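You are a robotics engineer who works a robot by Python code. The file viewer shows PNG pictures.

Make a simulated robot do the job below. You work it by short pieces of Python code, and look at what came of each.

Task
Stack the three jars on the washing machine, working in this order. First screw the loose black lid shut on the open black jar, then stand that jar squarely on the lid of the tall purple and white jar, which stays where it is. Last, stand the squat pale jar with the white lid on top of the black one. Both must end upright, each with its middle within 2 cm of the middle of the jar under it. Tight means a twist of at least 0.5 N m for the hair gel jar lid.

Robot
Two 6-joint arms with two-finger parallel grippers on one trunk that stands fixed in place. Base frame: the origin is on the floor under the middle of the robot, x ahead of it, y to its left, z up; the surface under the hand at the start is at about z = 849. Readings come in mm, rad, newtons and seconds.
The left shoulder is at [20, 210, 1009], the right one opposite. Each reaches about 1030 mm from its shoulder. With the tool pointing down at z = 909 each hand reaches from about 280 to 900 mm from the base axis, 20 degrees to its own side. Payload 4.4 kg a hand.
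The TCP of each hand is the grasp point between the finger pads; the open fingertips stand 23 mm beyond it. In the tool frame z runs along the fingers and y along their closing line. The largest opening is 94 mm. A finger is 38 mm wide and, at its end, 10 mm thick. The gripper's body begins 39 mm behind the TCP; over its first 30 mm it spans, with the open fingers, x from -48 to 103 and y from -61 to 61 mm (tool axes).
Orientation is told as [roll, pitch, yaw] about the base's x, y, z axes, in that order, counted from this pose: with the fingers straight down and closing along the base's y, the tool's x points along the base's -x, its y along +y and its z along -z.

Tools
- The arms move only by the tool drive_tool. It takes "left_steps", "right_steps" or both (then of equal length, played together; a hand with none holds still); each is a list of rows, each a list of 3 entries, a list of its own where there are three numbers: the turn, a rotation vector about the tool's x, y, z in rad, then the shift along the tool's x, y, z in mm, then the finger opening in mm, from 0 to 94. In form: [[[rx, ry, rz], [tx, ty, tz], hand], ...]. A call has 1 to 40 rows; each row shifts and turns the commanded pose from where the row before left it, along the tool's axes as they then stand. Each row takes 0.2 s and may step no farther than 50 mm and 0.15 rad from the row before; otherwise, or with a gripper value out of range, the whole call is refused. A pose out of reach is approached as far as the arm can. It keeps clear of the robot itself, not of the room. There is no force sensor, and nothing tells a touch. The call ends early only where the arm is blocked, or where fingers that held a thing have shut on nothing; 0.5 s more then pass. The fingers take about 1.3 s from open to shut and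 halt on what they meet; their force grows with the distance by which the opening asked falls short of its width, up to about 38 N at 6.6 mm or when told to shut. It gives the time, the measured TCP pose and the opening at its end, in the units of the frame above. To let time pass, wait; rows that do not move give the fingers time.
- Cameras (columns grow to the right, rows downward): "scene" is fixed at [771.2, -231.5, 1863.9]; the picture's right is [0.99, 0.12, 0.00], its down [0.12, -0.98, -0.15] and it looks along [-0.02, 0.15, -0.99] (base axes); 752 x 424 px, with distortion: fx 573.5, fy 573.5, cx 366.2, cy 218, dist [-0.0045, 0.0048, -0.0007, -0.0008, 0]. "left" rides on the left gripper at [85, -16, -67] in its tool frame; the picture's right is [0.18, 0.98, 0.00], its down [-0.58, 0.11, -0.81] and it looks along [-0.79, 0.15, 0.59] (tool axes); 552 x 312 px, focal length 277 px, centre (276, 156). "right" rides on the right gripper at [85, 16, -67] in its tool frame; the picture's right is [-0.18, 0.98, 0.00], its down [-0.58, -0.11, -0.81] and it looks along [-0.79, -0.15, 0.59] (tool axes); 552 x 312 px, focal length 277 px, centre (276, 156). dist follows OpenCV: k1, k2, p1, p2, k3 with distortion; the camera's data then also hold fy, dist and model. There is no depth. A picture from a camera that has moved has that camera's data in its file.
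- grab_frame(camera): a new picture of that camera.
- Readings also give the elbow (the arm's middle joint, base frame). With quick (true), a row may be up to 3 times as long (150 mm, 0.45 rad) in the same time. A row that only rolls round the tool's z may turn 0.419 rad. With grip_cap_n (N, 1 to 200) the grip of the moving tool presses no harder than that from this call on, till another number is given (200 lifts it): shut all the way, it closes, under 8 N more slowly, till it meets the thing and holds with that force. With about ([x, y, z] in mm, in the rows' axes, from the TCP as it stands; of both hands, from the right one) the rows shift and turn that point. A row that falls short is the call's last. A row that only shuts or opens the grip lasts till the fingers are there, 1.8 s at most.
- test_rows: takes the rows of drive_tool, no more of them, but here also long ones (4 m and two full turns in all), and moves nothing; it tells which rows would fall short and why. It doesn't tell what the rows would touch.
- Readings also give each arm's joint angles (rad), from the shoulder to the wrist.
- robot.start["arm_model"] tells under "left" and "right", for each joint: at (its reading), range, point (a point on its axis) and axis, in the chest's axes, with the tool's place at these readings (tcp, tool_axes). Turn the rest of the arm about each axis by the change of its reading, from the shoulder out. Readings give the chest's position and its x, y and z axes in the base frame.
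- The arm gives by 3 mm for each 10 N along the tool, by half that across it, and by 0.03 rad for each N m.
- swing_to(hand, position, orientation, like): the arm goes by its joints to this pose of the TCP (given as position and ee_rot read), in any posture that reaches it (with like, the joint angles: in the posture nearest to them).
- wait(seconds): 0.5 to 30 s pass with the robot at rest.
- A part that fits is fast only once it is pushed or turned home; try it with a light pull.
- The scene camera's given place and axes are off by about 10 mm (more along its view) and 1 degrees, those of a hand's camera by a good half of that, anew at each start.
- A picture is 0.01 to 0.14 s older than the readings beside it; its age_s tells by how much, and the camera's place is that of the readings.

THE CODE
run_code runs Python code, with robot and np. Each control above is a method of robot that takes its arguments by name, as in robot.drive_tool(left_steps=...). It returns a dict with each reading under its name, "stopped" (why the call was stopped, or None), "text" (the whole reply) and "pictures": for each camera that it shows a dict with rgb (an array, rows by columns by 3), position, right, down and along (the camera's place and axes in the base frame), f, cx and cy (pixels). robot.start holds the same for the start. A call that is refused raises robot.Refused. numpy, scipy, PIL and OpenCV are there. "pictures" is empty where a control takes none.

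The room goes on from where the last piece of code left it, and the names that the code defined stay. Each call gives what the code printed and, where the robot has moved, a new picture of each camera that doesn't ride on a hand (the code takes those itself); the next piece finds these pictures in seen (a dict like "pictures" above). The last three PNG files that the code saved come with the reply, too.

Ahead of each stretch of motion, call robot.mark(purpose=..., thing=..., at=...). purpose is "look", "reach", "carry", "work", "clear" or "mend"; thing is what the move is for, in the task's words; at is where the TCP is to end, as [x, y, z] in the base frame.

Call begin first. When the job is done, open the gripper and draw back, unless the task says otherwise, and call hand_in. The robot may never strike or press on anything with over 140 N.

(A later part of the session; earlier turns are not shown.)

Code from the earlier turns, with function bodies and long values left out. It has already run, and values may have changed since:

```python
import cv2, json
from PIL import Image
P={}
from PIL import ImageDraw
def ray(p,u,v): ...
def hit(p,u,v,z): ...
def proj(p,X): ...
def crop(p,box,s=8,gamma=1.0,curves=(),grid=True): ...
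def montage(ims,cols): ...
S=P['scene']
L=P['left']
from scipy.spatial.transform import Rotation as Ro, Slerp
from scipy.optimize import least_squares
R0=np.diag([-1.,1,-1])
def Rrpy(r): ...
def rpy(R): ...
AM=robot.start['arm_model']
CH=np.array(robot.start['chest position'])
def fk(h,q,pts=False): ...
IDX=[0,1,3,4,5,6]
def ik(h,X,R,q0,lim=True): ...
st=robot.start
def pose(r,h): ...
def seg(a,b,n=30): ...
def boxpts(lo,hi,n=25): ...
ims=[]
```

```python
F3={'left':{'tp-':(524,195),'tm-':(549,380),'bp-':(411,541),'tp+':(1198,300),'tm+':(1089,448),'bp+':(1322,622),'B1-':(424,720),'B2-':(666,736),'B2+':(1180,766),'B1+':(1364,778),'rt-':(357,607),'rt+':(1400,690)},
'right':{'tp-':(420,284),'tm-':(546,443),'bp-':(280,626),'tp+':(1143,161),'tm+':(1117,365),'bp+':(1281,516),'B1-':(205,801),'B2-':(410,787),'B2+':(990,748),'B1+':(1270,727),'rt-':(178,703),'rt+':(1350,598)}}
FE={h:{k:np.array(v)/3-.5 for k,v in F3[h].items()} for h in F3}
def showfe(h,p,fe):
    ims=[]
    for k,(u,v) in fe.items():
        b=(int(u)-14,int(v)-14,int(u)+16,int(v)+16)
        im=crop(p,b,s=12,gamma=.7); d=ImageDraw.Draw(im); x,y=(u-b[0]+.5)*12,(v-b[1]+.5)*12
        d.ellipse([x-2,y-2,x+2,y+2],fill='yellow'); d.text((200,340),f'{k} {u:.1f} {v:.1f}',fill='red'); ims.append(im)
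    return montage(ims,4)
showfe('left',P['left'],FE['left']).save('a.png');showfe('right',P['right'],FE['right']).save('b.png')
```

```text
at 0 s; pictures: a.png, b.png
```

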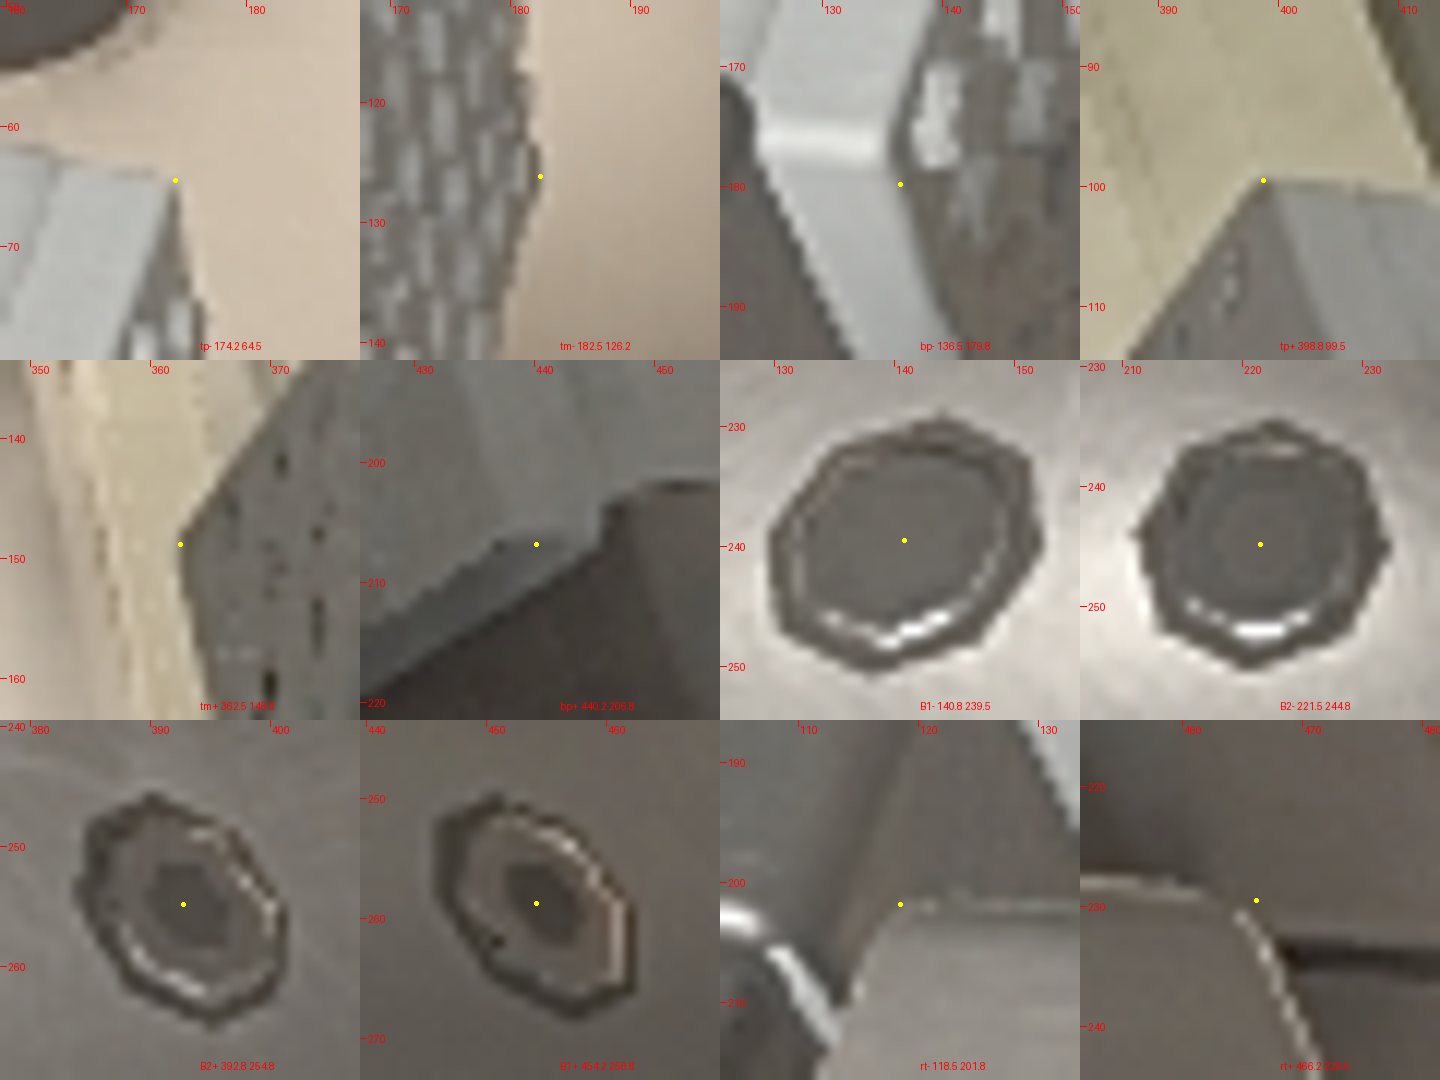

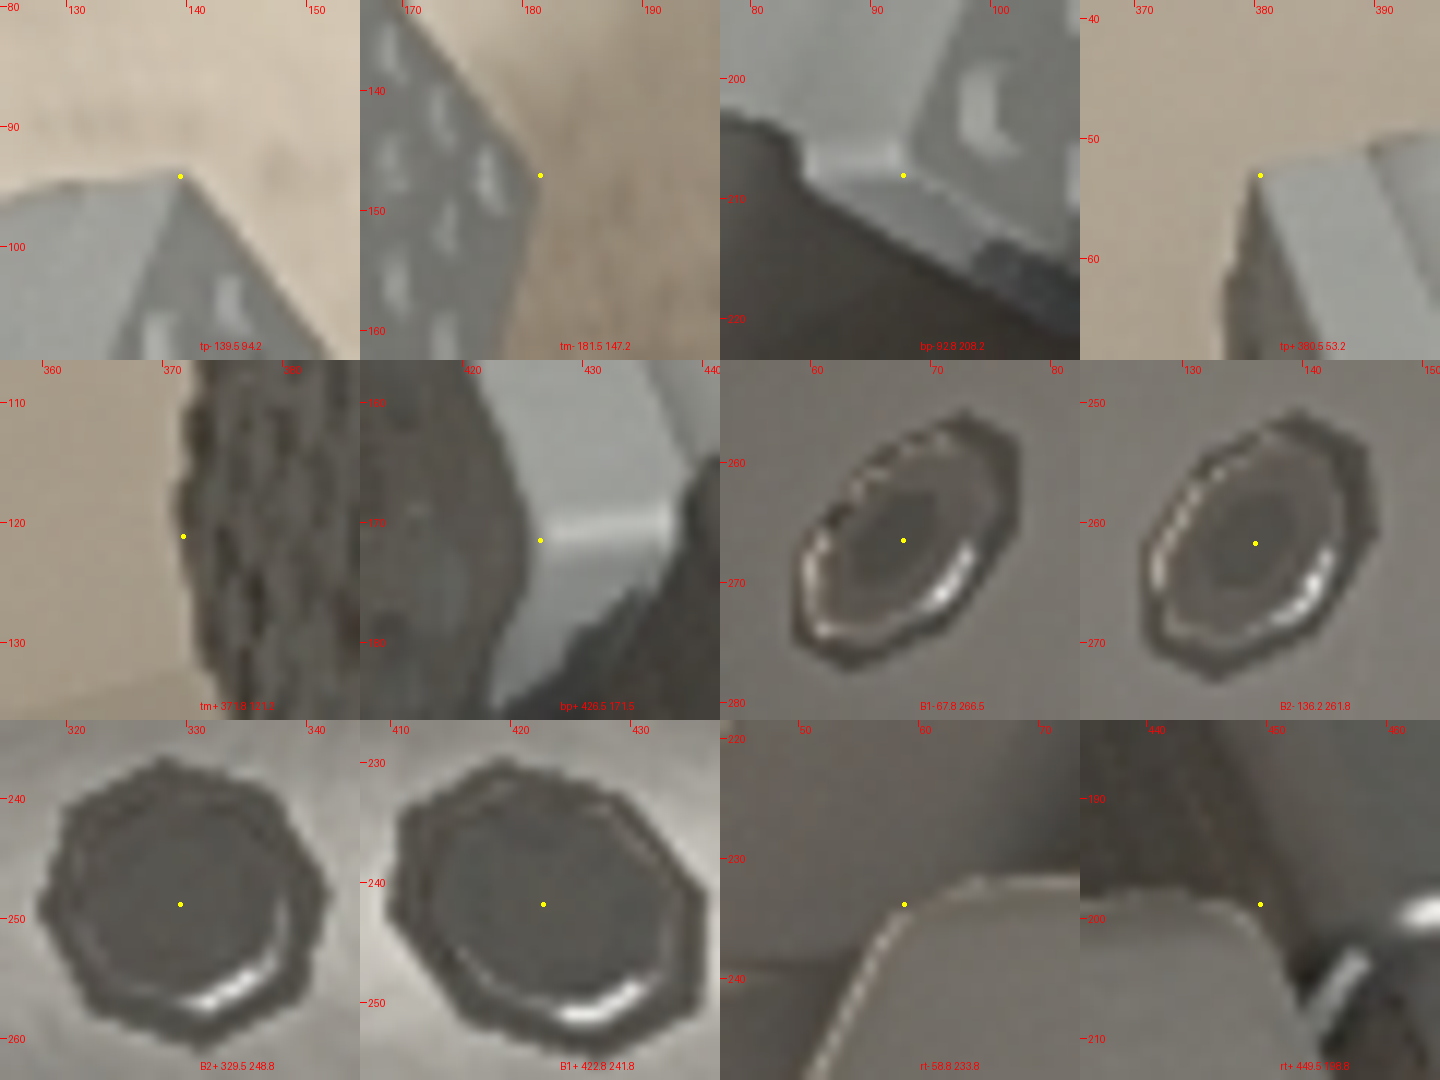

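```python
FE['left'].update({'bp-':(135.6,177.2),'bp+':(436.9,206.4),'tp+':(399.0,99.3),'B1-':(141.0,239.8),'B2-':(221.7,244.8),'B2+':(392.6,255.2),'B1+':(454.1,259.0),'rt-':(118.0,201.8),'rt+':(464.6,229.8)})
FE['right'].update({'tp-':(139.9,94.0),'bp-':(92.8,206.8),'bp+':(425.5,171.3),'tp+':(380.1,53.0),'tm+':(371.5,120.5),'B1-':(68.0,266.6),'B2-':(136.2,261.9),'B2+':(329.8,248.9),'B1+':(423.0,242.0),'rt-':(59.6,232.8),'rt+':(448.4,198.6)})
from scipy.ndimage import map_coordinates, gaussian_filter1d
def adj(p,o):
    R=np.stack([p['right'],p['down'],p['along']],1); R=Ro.from_matrix(R).as_matrix()
    q=dict(p); q['position']=p['position']+R@o[3:6]; R2=R@Ro.from_rotvec(o[:3]/1000).as_matrix()
    q['right'],q['down'],q['along']=R2.T; return q
def circ(x,y,z,r,n=120,a0=0,a1=2*np.pi):
    t=np.linspace(a0,a1,n); return np.stack([x+r*np.cos(t),y+r*np.sin(t),z+0*t],1)
def cdist(p,C,pts):
    q=proj(p,C); a=q[:-1]; b=q[1:]; m=(a+b)/2
    i=np.argmin(((pts[:,None]-m[None])**2).sum(2),1); t=(b-a)[i]; t/=np.linalg.norm(t,axis=1)[:,None]+1e-9
    d=pts-m[i]; return d[:,0]*t[:,1]-d[:,1]*t[:,0]
def snap(p,pts,w=1.5,closed=False,dens=3,chan=None):
    from scipy.interpolate import splprep,splev
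    pts=np.array(pts,float)
    if closed: pts=np.vstack([pts,pts[:1]])
    tck,u=splprep(pts.T,s=0,per=closed,k=min(3,len(pts)-1))
    n=max(4,int(np.linalg.norm(np.diff(pts,axis=0),axis=1).sum()/dens)); uu=np.linspace(0,1,n)
    Q=np.array(splev(uu,tck)).T; T=np.array(splev(uu,tck,der=1)).T; T/=np.linalg.norm(T,axis=1)[:,None]; N=T[:,::-1]*[1,-1]
    g=p['rgb'].astype(float).mean(2) if chan is None else p['rgb'].astype(float)@np.array(chan); s=np.arange(-w-1,w+1.01,.1); out=[]
    for q,nn in zip(Q,N):
        xy=q+s[:,None]*nn; v=map_coordinates(g,[xy[:,1],xy[:,0]],order=1,mode='nearest'); d=np.abs(gaussian_filter1d(v,5,order=1)); d[np.abs(s)>w]=0
        out.append(xy[np.argmax(d)])
    return np.array(out)
PIC={'S0':('scene',S),'L0':('left',P['left']),'R0':('right',P['right'])}
def c2(u,v,r,a0=0,a1=360,n=12): t=np.radians(np.linspace(a0,a1,n,endpoint=(a1-a0)<360)); return np.stack([u+r*np.cos(t),v+r*np.sin(t)],1)
def fromcrop(pts,box,off=(0,0),s=8): return (np.array(pts,float)-off)/s-.5+np.array(box[:2])
OBS=[]
def add(pic,name,pts,sig=.4,**k): OBS.append((pic,name,snap(PIC[pic][1],pts,**k),sig))
add('S0','lidtop',c2(286.8,236.8,21.3,80,330))
add('S0','jarin',c2(336.0,310.7,19.1,110,330))
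add('S0','jarsh',c2(336.5,311.2,23.3,90,200))
add('S0','paletop',c2(439.2,341.7,20.7,-40,110))
add('S0','purtop',c2(500.8,178.5,24.6,-130,40))
add('S0','purbot',fromcrop([(705,1010),(725,1100),(790,1170),(900,1208),(990,1190)],(455,145),(640,640)))
add('L0','lidtop',fromcrop([(82,100),(73,170),(100,265),(170,355),(280,428),(400,455),(500,432),(555,380)],(105,0)))
add('L0','lidbot',fromcrop([(350,6),(430,45),(505,110),(555,185)],(105,0)))
add('L0','jartop',fromcrop([(698,345),(725,410),(800,472),(900,515),(1000,529)],(60,60),(640,0)))
add('L0','jarin',fromcrop([(716,335),(745,302),(800,290),(860,296)],(60,60),(640,0)))
add('L0','jarbot',fromcrop([(850,96),(930,98),(1020,125),(1110,180),(1180,258)],(60,60),(640,0)))
add('L0','purbot',fromcrop([(200,795),(250,758),(325,743),(400,755),(460,795)],(220,145),(0,640)))
add('L0','purtop',fromcrop([(190,1160),(240,1135),(320,1123),(400,1135),(450,1162)],(220,145),(0,640)),sig=1,w=.8)
add('R0','palebot',fromcrop([(825,800),(890,789),(950,800),(1000,835)],(390,35),(640,640)))
add('R0','paletop',fromcrop([(1060,975),(1080,1020),(1080,1065),(1064,1100)],(390,35),(640,640)))
PR={}
for c,(a,t) in {'scene':(15,10),'left':(8,4),'right':(8,4)}.items():
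    for i in range(6): PR[f'{c}{i}']=(0,a if i<3 else t)
PR.update(tz=(849,1.5),lx=(620,50),ly=(-128,50),lh=(16,10),lr=(37,5),jx=(724,50),jy=(-244,50),jh=(60,20),jri=(32,5),jw=(2.5,1),jrb=(39,5),jsh=(42,5),jdr=(1.5,1.5),
 px=(897,50),py=(-272,50),ph=(55,20),pr=(34,5),pdr=(1,2),ux=(960,50),uy=(-5,50),uh=(120,40),ur=(39,5),urb=(42,5),
 tx=(18,2),tzz=(22.5,.7),fy=(47.4,.5),bx=(19,1),bz=(-28,10),Bx=(28,10),Bz=(-50,10),B1=(37,10),B2=(20,10),rx=(28,10),rz=(-39.5,1),ry=(45,10))
def circles(v):
    return {'lidtop':(v['lx'],v['ly'],v['tz']+v['lh'],v['lr']),'lidbot':(v['lx'],v['ly'],v['tz'],v['lr']),
     'jarin':(v['jx'],v['jy'],v['tz']+v['jh'],v['jri']),'jartop':(v['jx'],v['jy'],v['tz']+v['jh'],v['jri']+v['jw']),
     'jarsh':(v['jx'],v['jy'],v['tz']+v['jsh'],v['jrb']),'jarbot':(v['jx'],v['jy'],v['tz']+1,v['jrb']-v['jdr']),
     'paletop':(v['px'],v['py'],v['tz']+v['ph'],v['pr']),'palebot':(v['px'],v['py'],v['tz']+1,v['pr']+v['pdr']),
     'purtop':(v['ux'],v['uy'],v['tz']+v['uh'],v['ur']),'purbot':(v['ux'],v['uy'],v['tz']+2,v['urb'])}
def off(v,c): return np.array([v[f'{c}{i}'] for i in range(6)])
def feat(v,k,w=94):
    s=1 if k[-1]=='+' else -1; n=k[:-1]; fy=v['fy']+(w-94)/2
    return np.array({'tp':[v['tx'],s*fy,v['tzz']],'tm':[-v['tx'],s*fy,v['tzz']],'bp':[v['bx'],s*fy,v['bz']],'B1':[v['Bx'],s*v['B1'],v['Bz']],'B2':[v['Bx'],s*v['B2'],v['Bz']],'rt':[v['rx'],s*v['ry'],v['rz']]}[n])
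EXTRA=[]
V={}
def solve(show=True):
    global V
    K=list(PR); m=np.array([PR[k][0] for k in K],float); sg=np.array([PR[k][1] for k in K],float)
    def res(x,verb=False):
        v=dict(zip(K,x)); o=[(x-m)/sg]; C=circles(v); A={n:adj(p,off(v,c)) for n,(c,p) in PIC.items()}
        for pic,name,pts,sig in OBS:
            d=cdist(A[pic],circ(*C[name]),pts); o.append(d/sig*min(1,np.sqrt(6/len(d))))
            if verb: print(pic,name,len(d),'mean %.2f rms %.2f'%(d.mean(),np.sqrt((d**2).mean())))
        for h,pic in(('left','L0'),('right','R0')):
            X,R=pose(st,h)
            dd=[]
            for k,uv in FE[h].items():
                d=proj(A[pic],R@feat(v,k)+X)[0]-uv; o.append(d/{'B':.25,'t':.5,'b':.7,'r':1}[k[0]]/(2 if k[:2]=='tm' else 1)); dd.append(d)
            if verb: print(h,np.round(np.array(dd).ravel(),1))
        for e in EXTRA: o.append(e(v,verb))
        return np.concatenate(o)
    x0=np.array([V.get(k,PR[k][0]) for k in K],float)
    s=least_squares(res,x0,loss='soft_l1',f_scale=2,diff_step=None,x_scale=sg); V=dict(zip(K,s.x)); sd=np.sqrt(np.diag(np.linalg.inv(s.jac.T@s.jac)))
    if show: res(s.x,True)
    print(' '.join(f'{k}={a:.1f}±{b:.1f}' for k,a,b in zip(K,s.x,sd)))
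solve()
```

```text
S0 lidtop 30 mean -0.13 rms 0.46
S0 jarin 24 mean -0.14 rms 0.56
S0 jarsh 14 mean 0.16 rms 0.73
S0 paletop 18 mean 0.02 rms 0.13
S0 purtop 24 mean -0.00 rms 0.12
S0 purbot 16 mean -0.11 rms 0.33
L0 lidtop 29 mean 0.06 rms 0.23
L0 lidbot 11 mean 0.02 rms 0.21
L0 jartop 15 mean 0.15 rms 0.33
L0 jarin 6 mean 0.12 rms 0.45
L0 jarbot 16 mean -0.05 rms 0.15
L0 purbot 11 mean 0.15 rms 0.93
L0 purtop 11 mean -0.04 rms 0.58
R0 palebot 7 mean 0.00 rms 0.13
R0 paletop 5 mean -0.02 rms 0.27
left [ 0.1 -0.1 -0.6  0.1 -0.1 -0.1 -0.2  0.2  0.2 -0.2  0.5 -0.9 -0.  -0.   0.1 -0.   0.1  0.1 -0.1  0.1 -0.2 -0.1 -0.2 -0.2]
right [ 0.1 -0.1 -0.6  0.2  0.4  0.  -0.3 -0.1  0.4  1.1  0.3  0.6  0.1 -0.  -0.1 -0.  -0.1 -0.3  0.1  0.2 -0.2  0.7 -0.2 -0.2]
scene0=10.0±7.2 scene1=-1.9±5.8 scene2=-18.9±3.7 scene3=5.1±6.0 scene4=4.7±7.1 scene5=20.2±4.5 left0=-7.4±3.8 left1=3.6±1.9 left2=-4.1±1.2 left3=-3.2±0.2 left4=-3.2±0.7 left5=-4.5±1.0 right0=5.7±4.3 right1=-4.9±1.9 right2=9.2±1.2 right3=6.3±0.2 right4=-0.2±0.7 right5=2.3±0.9 tz=850.1±1.4 lx=624.2±1.5 ly=-122.8±0.7 lh=9.1±1.0 lr=37.1±0.3 jx=727.9±2.0 jy=-235.8±1.1 jh=46.9±0.8 jri=31.3±0.3 jw=0.6±0.7 jrb=37.6±0.6 jsh=37.1±5.5 jdr=-0.7±0.9 px=900.8±2.3 py=-261.1±0.9 ph=44.9±1.2 pr=33.7±0.8 pdr=2.1±0.6 ux=959.5±2.9 uy=3.8±1.2 uh=111.7±1.3 ur=39.1±0.5 urb=40.6±0.9 tx=18.0±0.2 tzz=22.4±0.6 fy=47.3±0.4 bx=17.5±0.4 bz=-28.1±0.6 Bx=25.1±0.5 Bz=-47.8±0.7 B1=39.0±0.4 B2=21.4±0.2 rx=24.4±0.6 rz=-39.0±0.7 ry=46.7±0.5
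at 0 s; pictures: none, as the robot has not moved
```

```python
def A(n): c,p=PIC[n]; return adj(p,off(V,c))
def ov(n,box,s=8,gamma=.6,names=None,extra=()):
    C=circles(V); cols=['red','yellow','cyan','lime','magenta','orange']
    im=crop(A(n),box,s=s,gamma=gamma,curves=[(circ(*C[k],n=60),cols[i%6]) for i,k in enumerate(C) if names is None or k in names]+list(extra))
    return im
montage([ov('S0',(250,200,330,280)),ov('S0',(297,272,377,352)),ov('S0',(398,302,478,382),gamma=2),ov('S0',(455,145,535,225))],2).save('a.png')
montage([ov('L0',(105,0,185,80)),ov('L0',(60,60,140,140)),ov('L0',(220,145,300,225),gamma=1.5),ov('R0',(390,35,470,115),gamma=2)],2).save('b.png')
for uv in [(250,76),(537,104),(206,347),(518,423)]: print(hit(A('S0'),*uv,850))
```

```text
[508.986 162.494 850.   ]
[1034.33   180.713  850.   ]
[ 516.798 -325.601  850.   ]
[1051.959 -377.066  850.   ]
at 0 s; pictures: a.png, b.png
```

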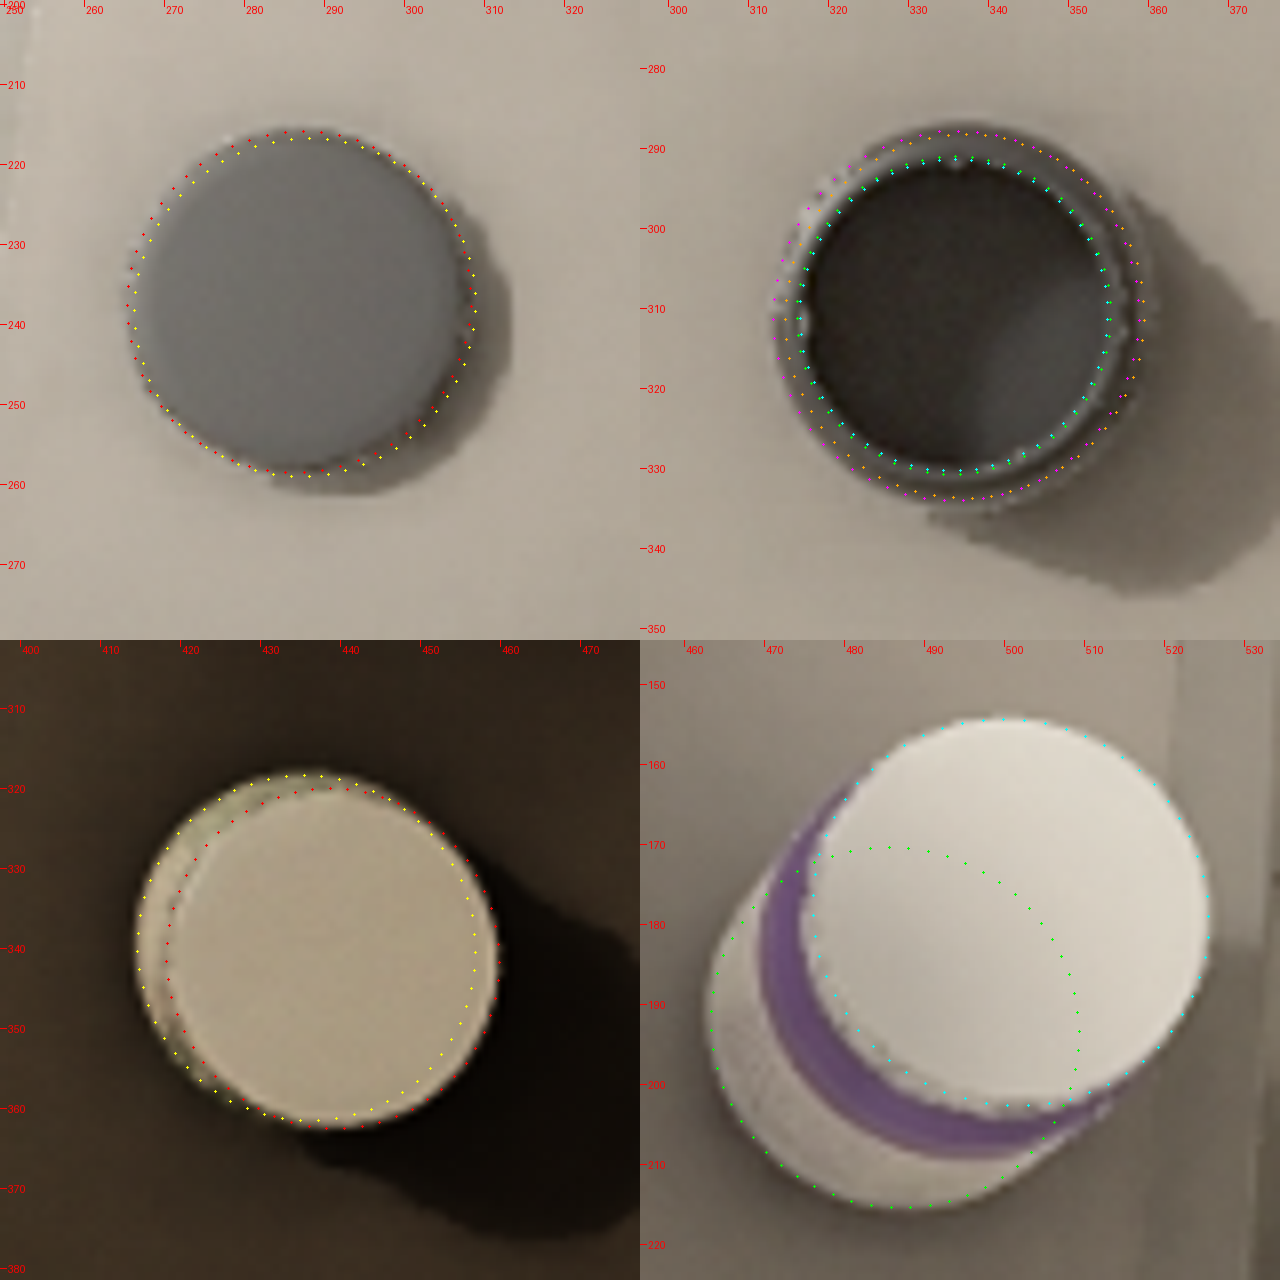

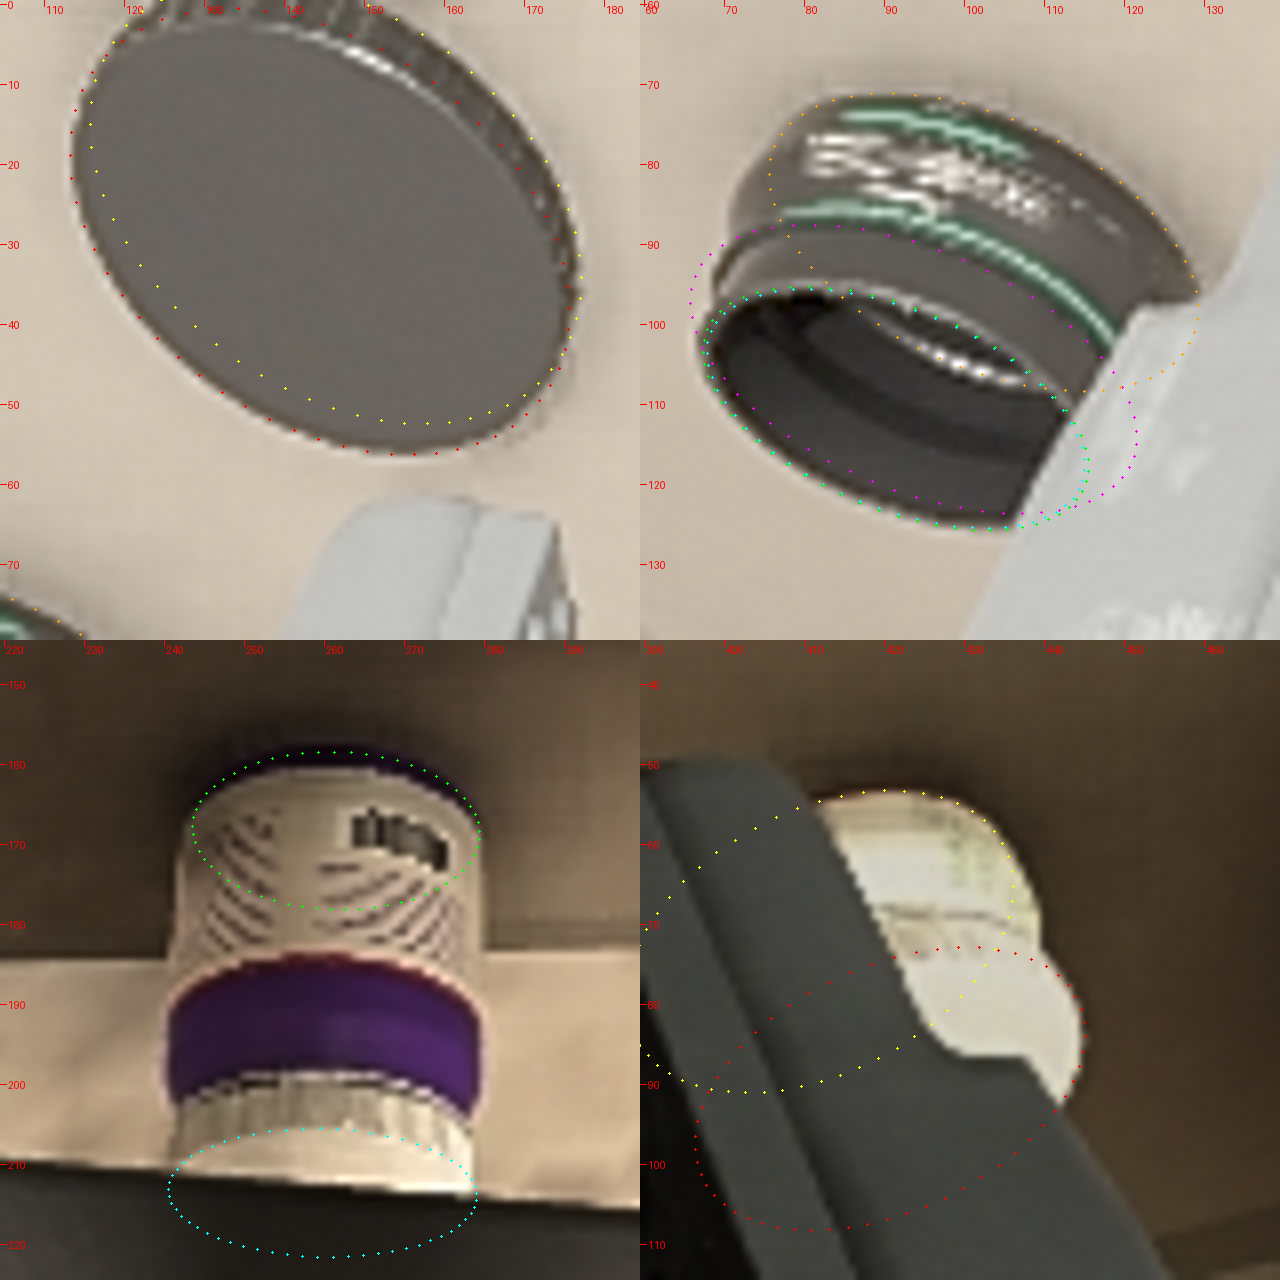

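```python
def Rdown(yaw): return Rrpy([0,0,yaw])
def Rside(psi,th,up=False):
    z=np.array([np.cos(psi)*np.cos(th),np.sin(psi)*np.cos(th),-np.sin(th)]); y=np.array([-np.sin(psi),np.cos(psi),0.])
    if up: y=-y
    return np.stack([np.cross(y,z),y,z],1)
qR=np.array(st['right_joint angles']); qL=np.array(st['left_joint angles'])
for X in [(624,-123,877),(728,-236,915),(720,-130,1030)]:
    print(X,ik('right',np.array(X),Rdown(0),qR))
def allik(h,X,R):
    o=[]
    for j5 in(-2,0,2):
        for j6 in(-.6,.6):
            for j7 in(-2,0,2):
                q,e=ik(h,np.array(X,float),R,[0,.8,0,1.2,j5,j6,j7])
                if e<1 and not any(np.abs(q-p).max()<.05 for p in o): o.append(q)
    return o
D=np.radians
for psi in(-50,-35,-20,0):
    u=np.array([np.cos(D(psi)),np.sin(D(psi)),0])
    print('L hand',psi,allik('left',np.array([720,-130,990])-12*u,Rside(D(psi),0)))
    print('L purp',psi,allik('left',np.array([960,4,982])-12*u,Rside(D(psi),0)))
for psi in(-25,-5,15,35):
    u=np.array([np.cos(D(psi)),np.sin(D(psi)),0])
    print('R pale',psi,allik('right',np.array([901,-261,882])-8*u,Rside(D(psi),D(30),True)))
    print('R top',psi,allik('right',np.array([960,4,1055])-8*u,Rside(D(psi),D(30),True)))
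```

```text
(624, -123, 877) (array([-0.257,  0.792,  0.   ,  1.847, -0.56 ,  0.674,  0.729]), np.float64(4.712788045564531e-11))
(728, -236, 915) (array([-0.096,  0.853,  0.   ,  1.434, -0.437,  0.937,  0.372]), np.float64(2.792010396410217e-13))
(720, -130, 1030) (array([-0.294,  0.794,  0.   ,  1.336, -0.369,  1.144,  0.47 ]), np.float64(2.009768227054518e-13))
L hand -50 [array([-0.397,  0.951,  0.   ,  1.844, -0.517, -0.997, -0.056]), array([-0.217,  0.969,  0.   ,  1.59 ,  2.305,  0.863, -2.935])]
L purp -50 [array([-0.085,  1.282,  0.   ,  0.943, -1.252, -0.772,  0.665]), array([-0.071,  1.346,  0.   ,  0.448,  1.419,  0.748, -1.845])]
L hand -35 [array([-0.489,  0.961,  0.   ,  1.829, -0.107, -1.023, -0.253])]
L purp -35 [array([-0.171,  1.219,  0.   ,  1.08 , -0.714, -0.64 ,  0.231]), array([-0.077,  1.252,  0.   ,  0.71 ,  1.87 ,  0.519, -2.31 ])]
L hand -20 [array([-0.566,  0.991,  0.   ,  1.759,  0.268, -1.073, -0.433])]
L purp -20 [array([-0.25 ,  1.213,  0.   ,  1.055, -0.143, -0.584, -0.22 ])]
L hand 0 [array([-0.639,  1.054,  0.   ,  1.6  ,  0.699, -1.186, -0.656]), array([-0.442,  1.039,  0.   ,  1.823, -2.684,  1.318,  2.669])]
L purp 0 [array([-0.318,  1.262,  0.   ,  0.886,  0.542, -0.651, -0.797])]
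R pale -25 [array([ 0.061,  1.068,  0.   ,  1.401, -2.307,  0.681, -0.852]), array([-0.024,  1.097,  0.   ,  1.029,  1.359, -0.578,  1.718])]
R top -25 [array([-0.389,  1.374,  0.   ,  0.544, -1.388,  0.907, -1.735])]
R pale -5 [array([ 0.161,  1.029,  0.   ,  1.363, -2.859,  0.372, -0.605]), array([ 0.023,  1.044,  0.   ,  1.112,  1.113, -0.251,  1.764])]
R top -5 [array([-0.322,  1.172,  0.   ,  0.942, -1.577,  0.527, -1.662]), array([-0.272,  1.24 ,  0.   ,  0.463,  2.2  , -0.613,  0.715])]
R pale 15 [array([0.098, 1.037, 0.   , 1.062, 1.149, 0.133, 1.51 ])]
R top 15 [array([-0.275,  1.116,  0.   ,  1.01 , -1.39 ,  0.194, -2.036]), array([-0.177,  1.167,  0.   ,  0.665,  2.807, -0.338, -0.019])]
R pale 35 [array([ 0.193,  1.043,  0.   ,  1.325, -1.546, -0.44 , -2.375]), array([0.138, 1.084, 0.   , 0.922, 0.913, 0.516, 1.562])]
R top 35 [array([-0.122,  1.175,  0.   ,  0.755, -2.594, -0.408, -1.061]), array([-0.28 ,  1.207,  0.   ,  0.557,  0.18 ,  0.511,  2.537])]
at 0 s; pictures: none, as the robot has not moved
```

```python
CMD={h:pose(st,h) for h in('left','right')}; W={'left':94.,'right':94.}
last=st
def rows_from(h,poses,ws):
    X,R=CMD[h]; rows=[]
    for (x,r),w in zip(poses,ws):
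        rows.append([Ro.from_matrix(R.T@r).as_rotvec().tolist(),(R.T@(np.array(x)-X)).tolist(),float(w)]); X,R=np.array(x,float),r
    return rows
def rep(r):
    print('t',r['t'],'stopped',r['stopped'])
    for h in('left','right'):
        X,R=pose(r,h); print(h,X,r[h+'_ee_rot'],'w',r[h+'_width'],'q',r[h+'_joint angles'],'err',X-CMD[h][0],Ro.from_matrix(R@CMD[h][1].T).as_rotvec())
def drive(test=False,cap=None,**kw):
    global last
    a={}; fin={}
    for h,(poses,ws) in kw.items():
        if ws is None: ws=W[h]
        if np.isscalar(ws): ws=[ws]*len(poses)
        a[h+'_steps']=rows_from(h,poses,ws); fin[h]=(poses[-1],ws[-1])
    if test: r=robot.test_rows(**a); print(r['text']); return r
    if cap: a['grip_cap_n']=cap
    r=robot.drive_tool(**a)
    for h,((x,R),w) in fin.items(): CMD[h]=(np.array(x,float),R); W[h]=w
    last=r; rep(r); return r
def line(a,b,n):
    s=Slerp([0,1],Ro.from_matrix(np.array([a[1],b[1]]))); return [(np.array(a[0])*(1-t)+np.array(b[0])*t,s(t).as_matrix()) for t in np.linspace(0,1,n+1)[1:]]
def snapshot(c,name):
    p=robot.grab_frame(camera=c)['pictures'][c]; PIC[name]=(c,p); return p
def simcam(h,X,R):
    p=A('L0' if h=='left' else 'R0'); X0,R0_=pose(st,h); M=R@R0_.T; q=dict(p); q['position']=M@(p['position']-X0)+X
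    for k in('right','down','along'): q[k]=M@p[k]
    return q
def preview(h,X,R,extra=()):
    C=circles(V); return crop(simcam(h,np.array(X,float),R),(0,0,552,312),s=2,curves=[(circ(*C[k],n=60),'red') for k in C]+list(extra),grid=False)
montage([preview('right',(640,-265,1000),Rdown(1.25)),preview('right',(635,-250,990),Rdown(1.1)),preview('right',(624,-123,915),Rdown(3.2)),preview('right',(624,-123,900),Rdown(3.2))],2).save('a.png')
wp1=(np.array([640,-265,1000.]),Rdown(1.25))
drive(test=True,right=(line(CMD['right'],wp1,11),94))
```

```text
every row is in reach
at 0 s; pictures: scene
```

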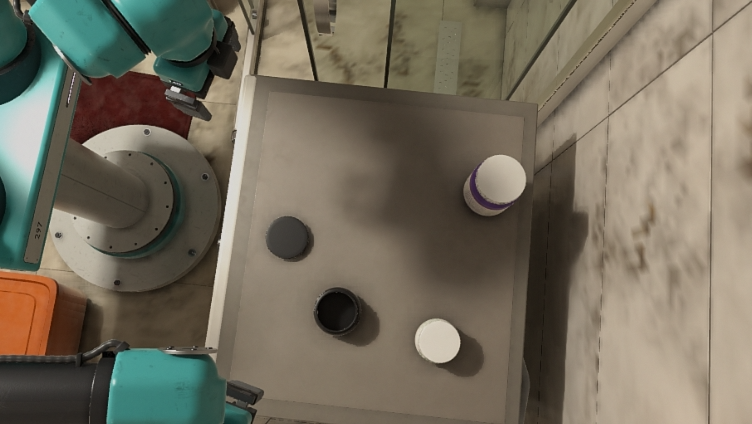

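View /workdir/runs/start0/a.png

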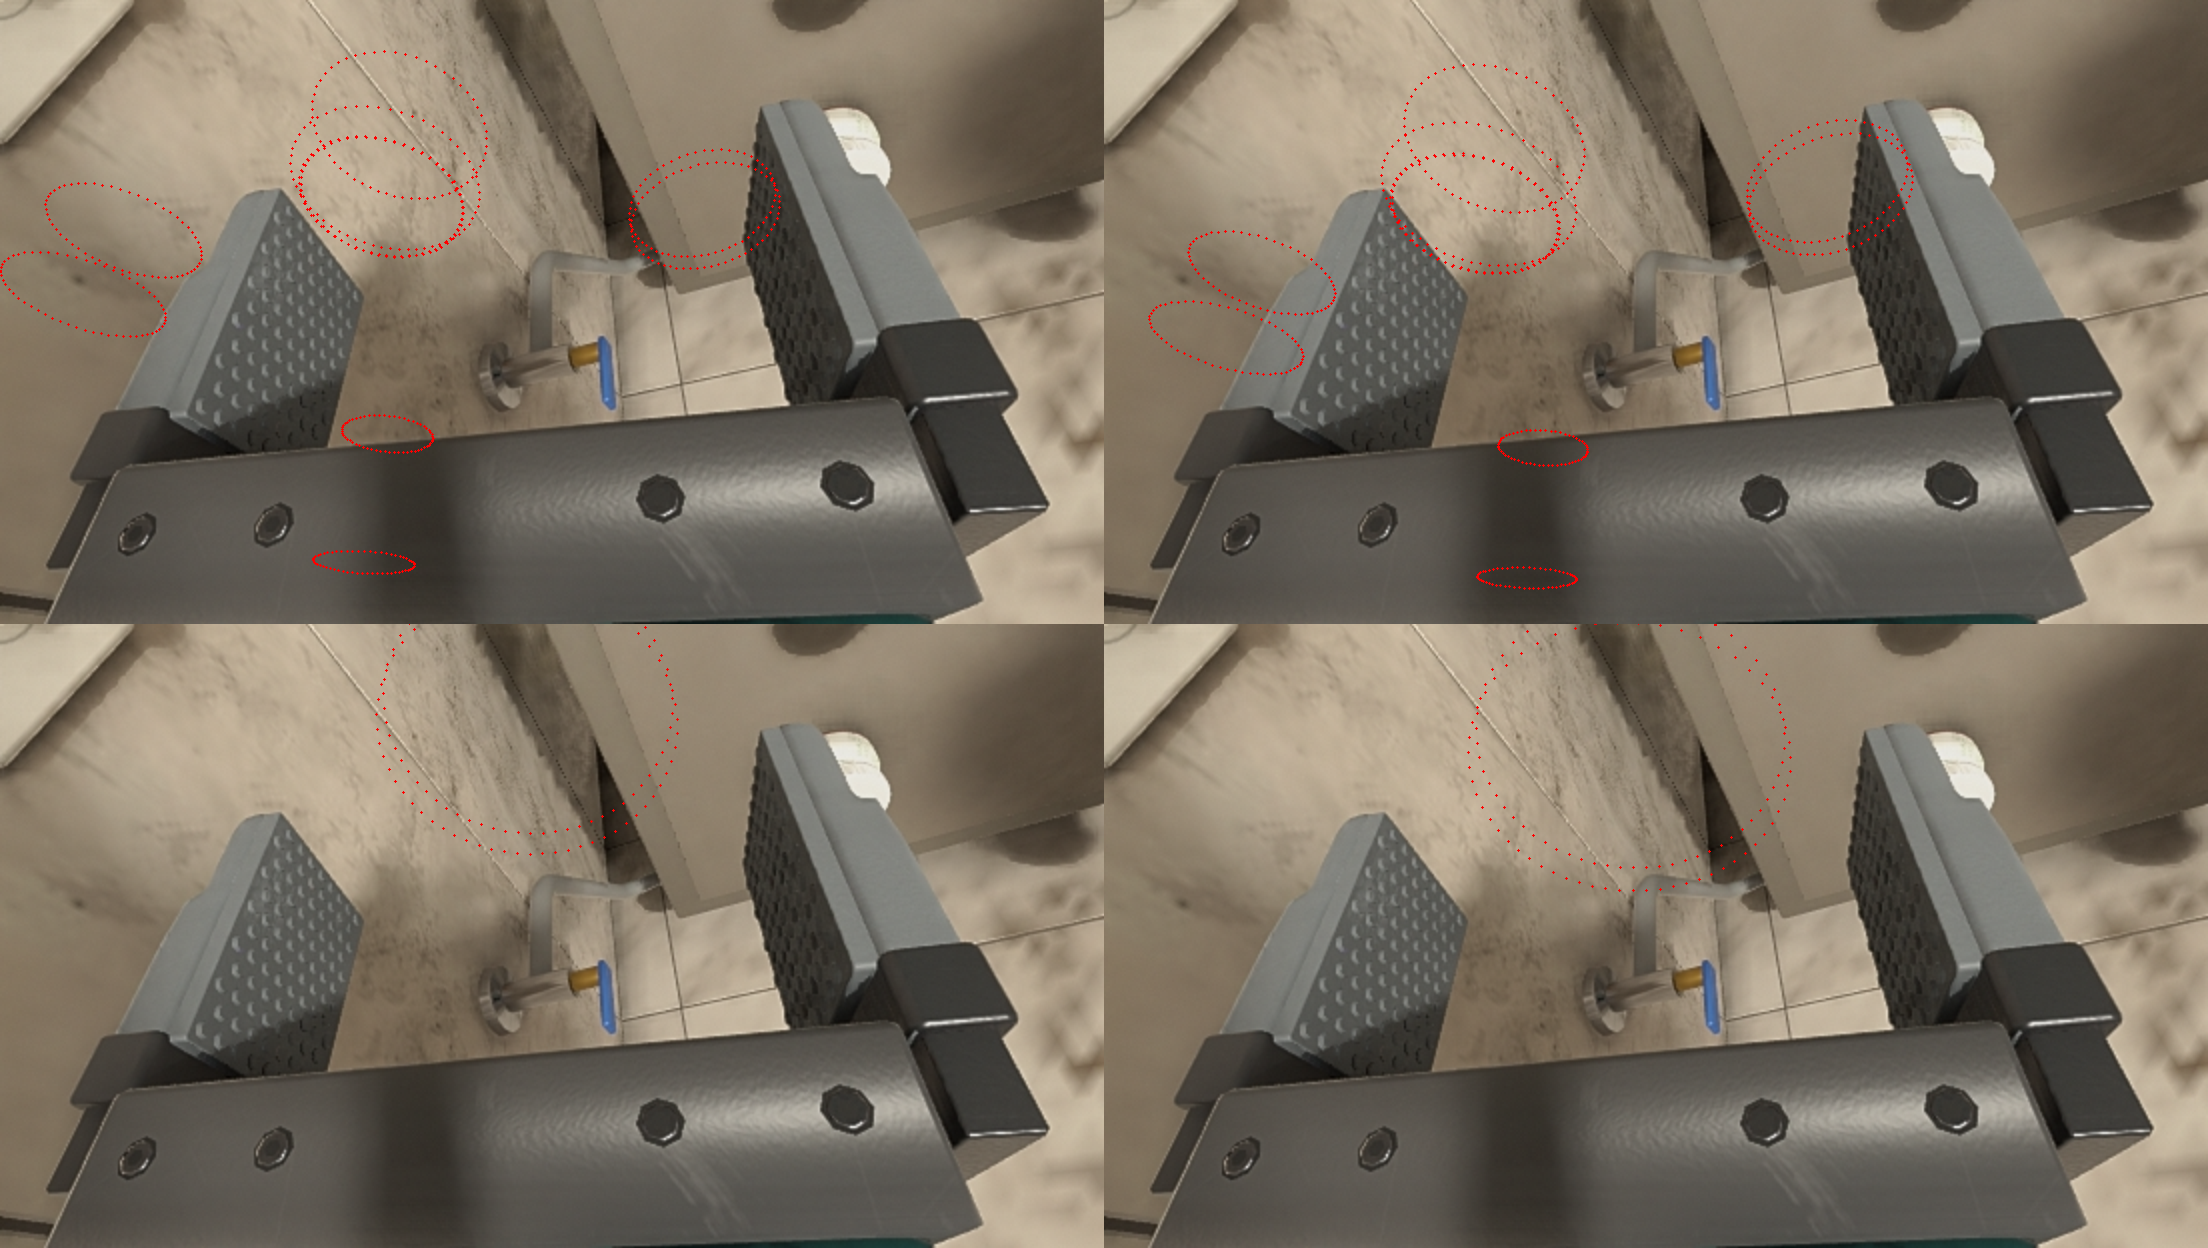

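```python
robot.mark(purpose='reach',thing='loose black lid',at=[624,-123,877])
drive(right=(line(CMD['right'],wp1,11),94))
snapshot('right','R1');snapshot('left','L1');snapshot('scene','S1')
ov('R1',(0,0,420,200),s=4).save('a.png'); crop(PIC['L1'][1],(0,0,552,312),s=3).save('b.png')
```

```text
t 2.7 stopped None
left [ 527.7   50.3 1127.4] [0.0, 0.0, -0.213] w 94.0 q [-0.576, 0.435, 0.0, 1.817, -0.326, 1.11, 0.543] err [0. 0. 0.] [0. 0. 0.]
right [ 639.2 -264.6 1001.2] [-0.003, 0.0, 1.252] w 94.3 q [-0.113, 0.579, 0.0, 1.712, -0.436, 0.937, -0.864] err [-0.8  0.4  1.2] [-0.001 -0.003  0.002]
at 3 s; pictures: scene, a.png, b.png
```

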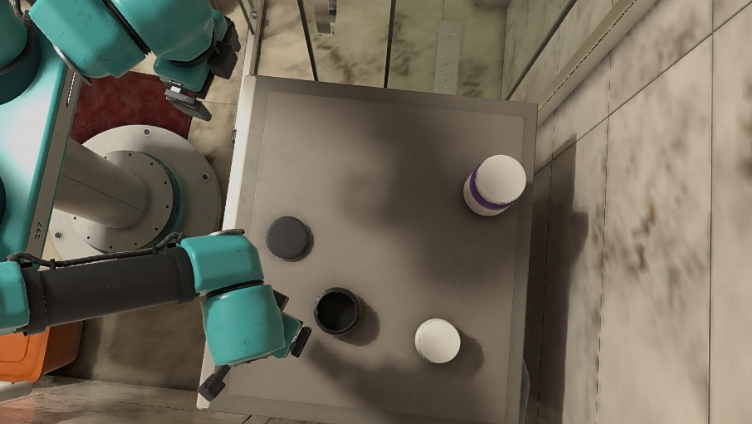

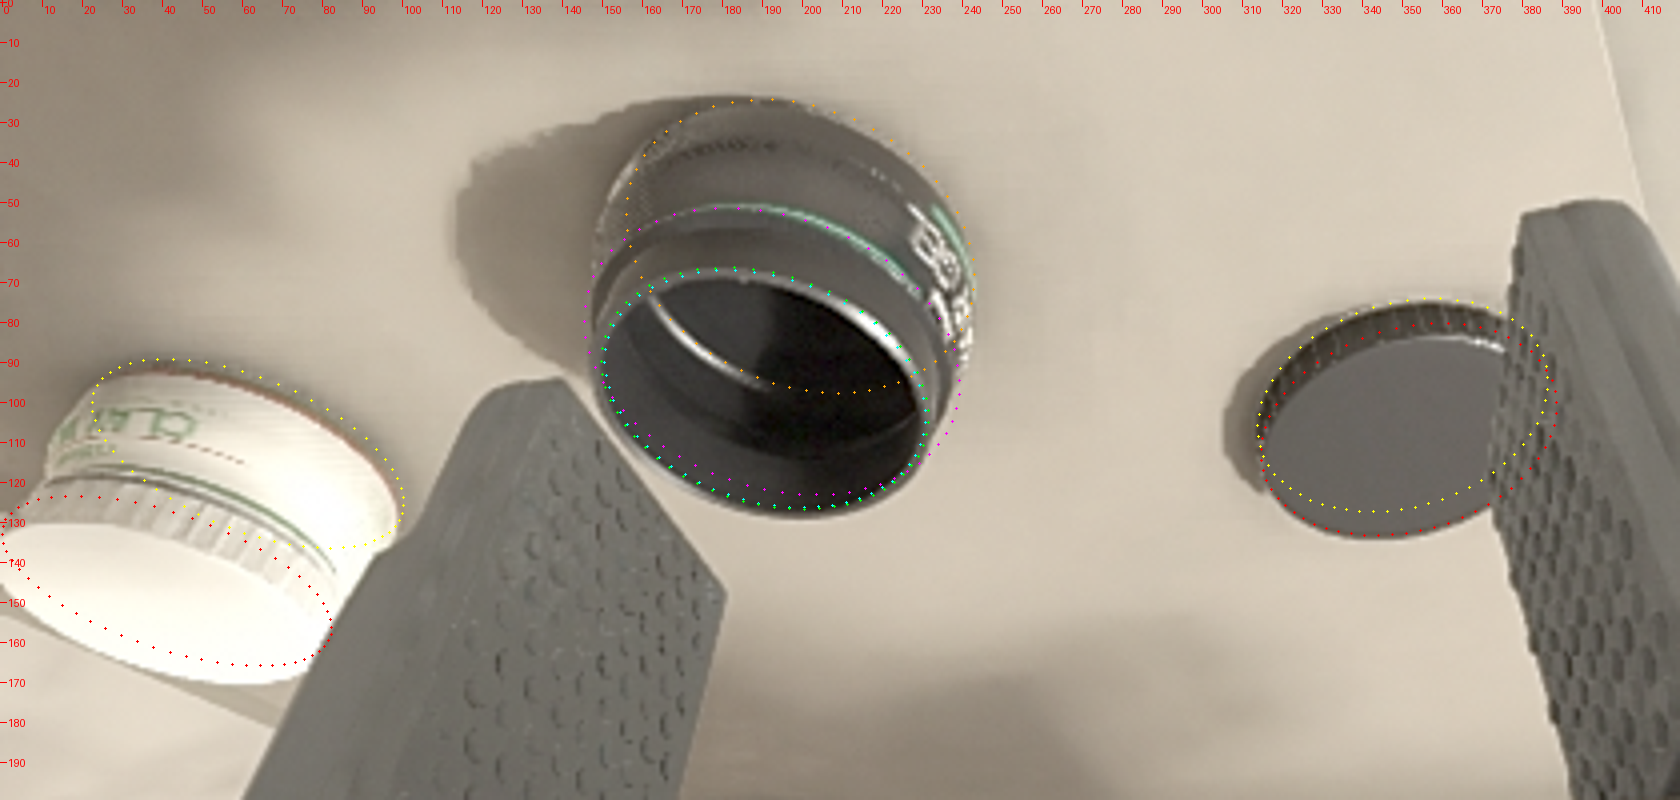

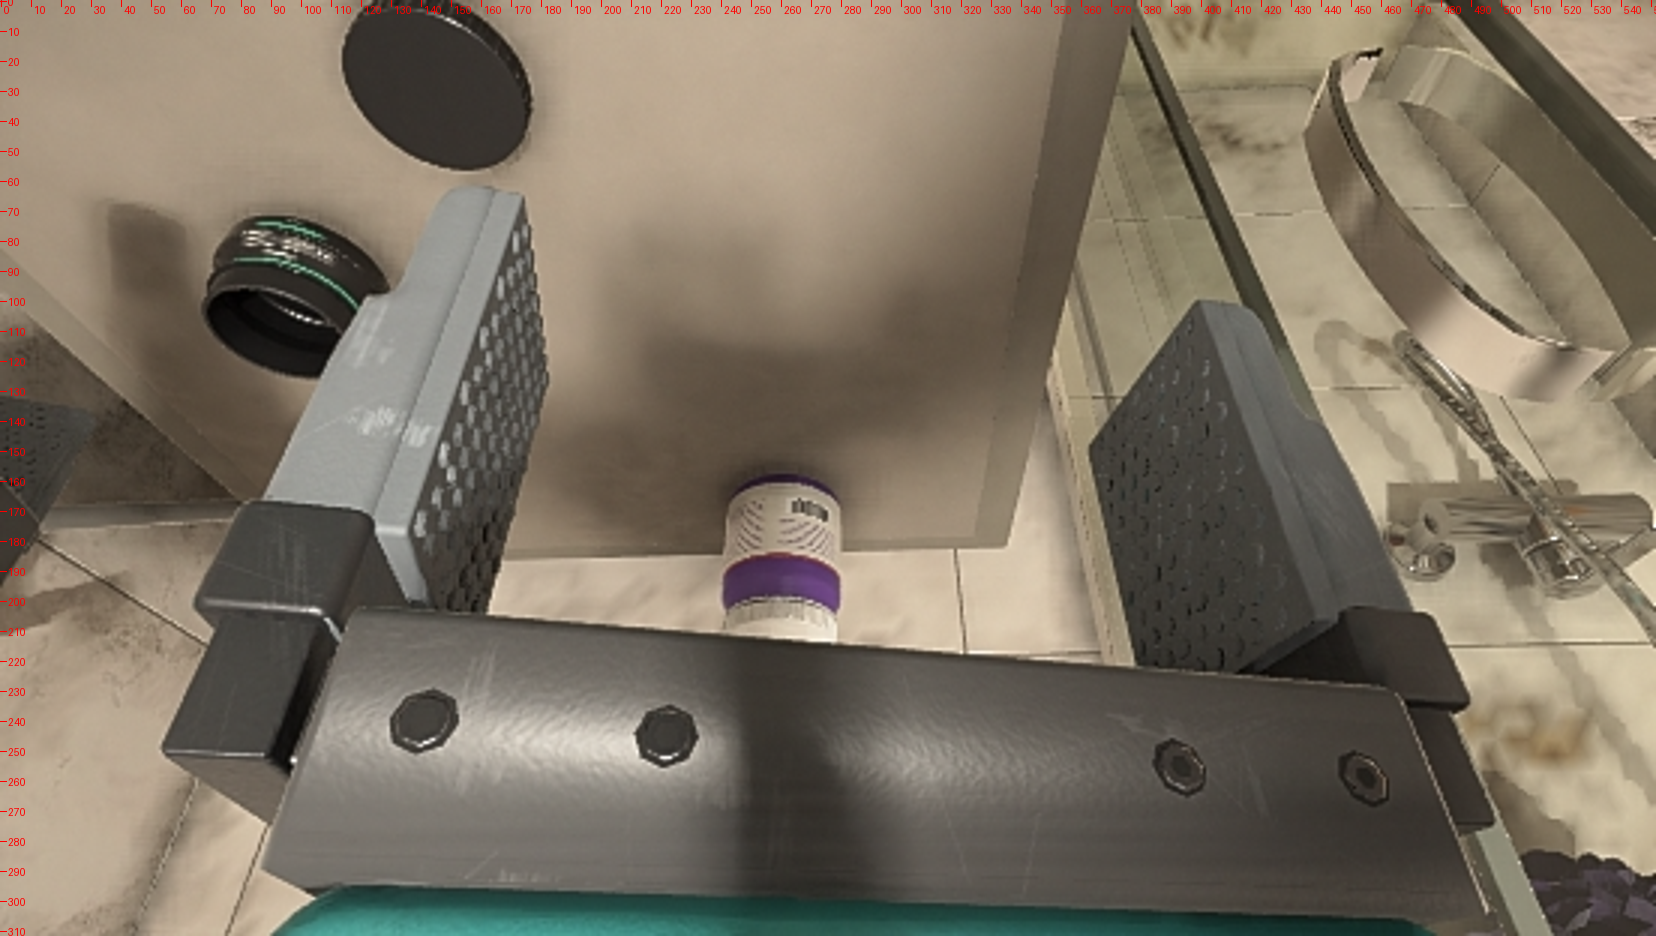

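```python
from scipy.interpolate import CubicSpline
def bez(pts,n):
    from math import comb
    pts=np.array(pts,float); m=len(pts)-1
    return [sum(comb(m,i)*t**i*(1-t)**(m-i)*pts[i] for i in range(m+1)) for t in np.linspace(0,1,n+1)[1:]]
YAW0=3.27
n=15
ps=list(zip(bez([wp1[0],(630,-160,950),(624,-122.5,905)],n),[Rdown(y) for y in np.linspace(1.25,YAW0,n+1)[1:]]))
r=drive(test=True,right=(ps,94))
if 'every row' in r['text']:
    drive(right=(ps,94))
    snapshot('right','R2');snapshot('left','L2');snapshot('scene','S2'); r2=last
    ov('R2',(120,0,420,200),s=5).save('a.png'); crop(PIC['L2'][1],(0,0,300,220),s=5,gamma=.7).save('b.png')
    montage([crop(PIC['R1'][1],(140,15,250,135),gamma=.6),crop(PIC['R1'][1],(295,45,405,165),gamma=.6),crop(PIC['R1'][1],(0,70,110,190),gamma=2)],2).save('c.png')
```

```text
every row is in reach
t 6.1 stopped None
left [ 527.7   50.3 1127.4] [0.0, 0.0, -0.213] w 94.0 q [-0.576, 0.435, 0.0, 1.817, -0.326, 1.11, 0.543] err [0. 0. 0.] [0. 0. 0.]
right [ 624.1 -122.   906.1] [0.003, 0.001, -3.013] w 94.3 q [-0.276, 0.754, 0.0, 1.833, -0.524, 0.726, -2.569] err [0.1 0.5 1.1] [-0.003 -0.001  0.   ]
at 6 s; pictures: scene, a.png, b.png, c.png
```

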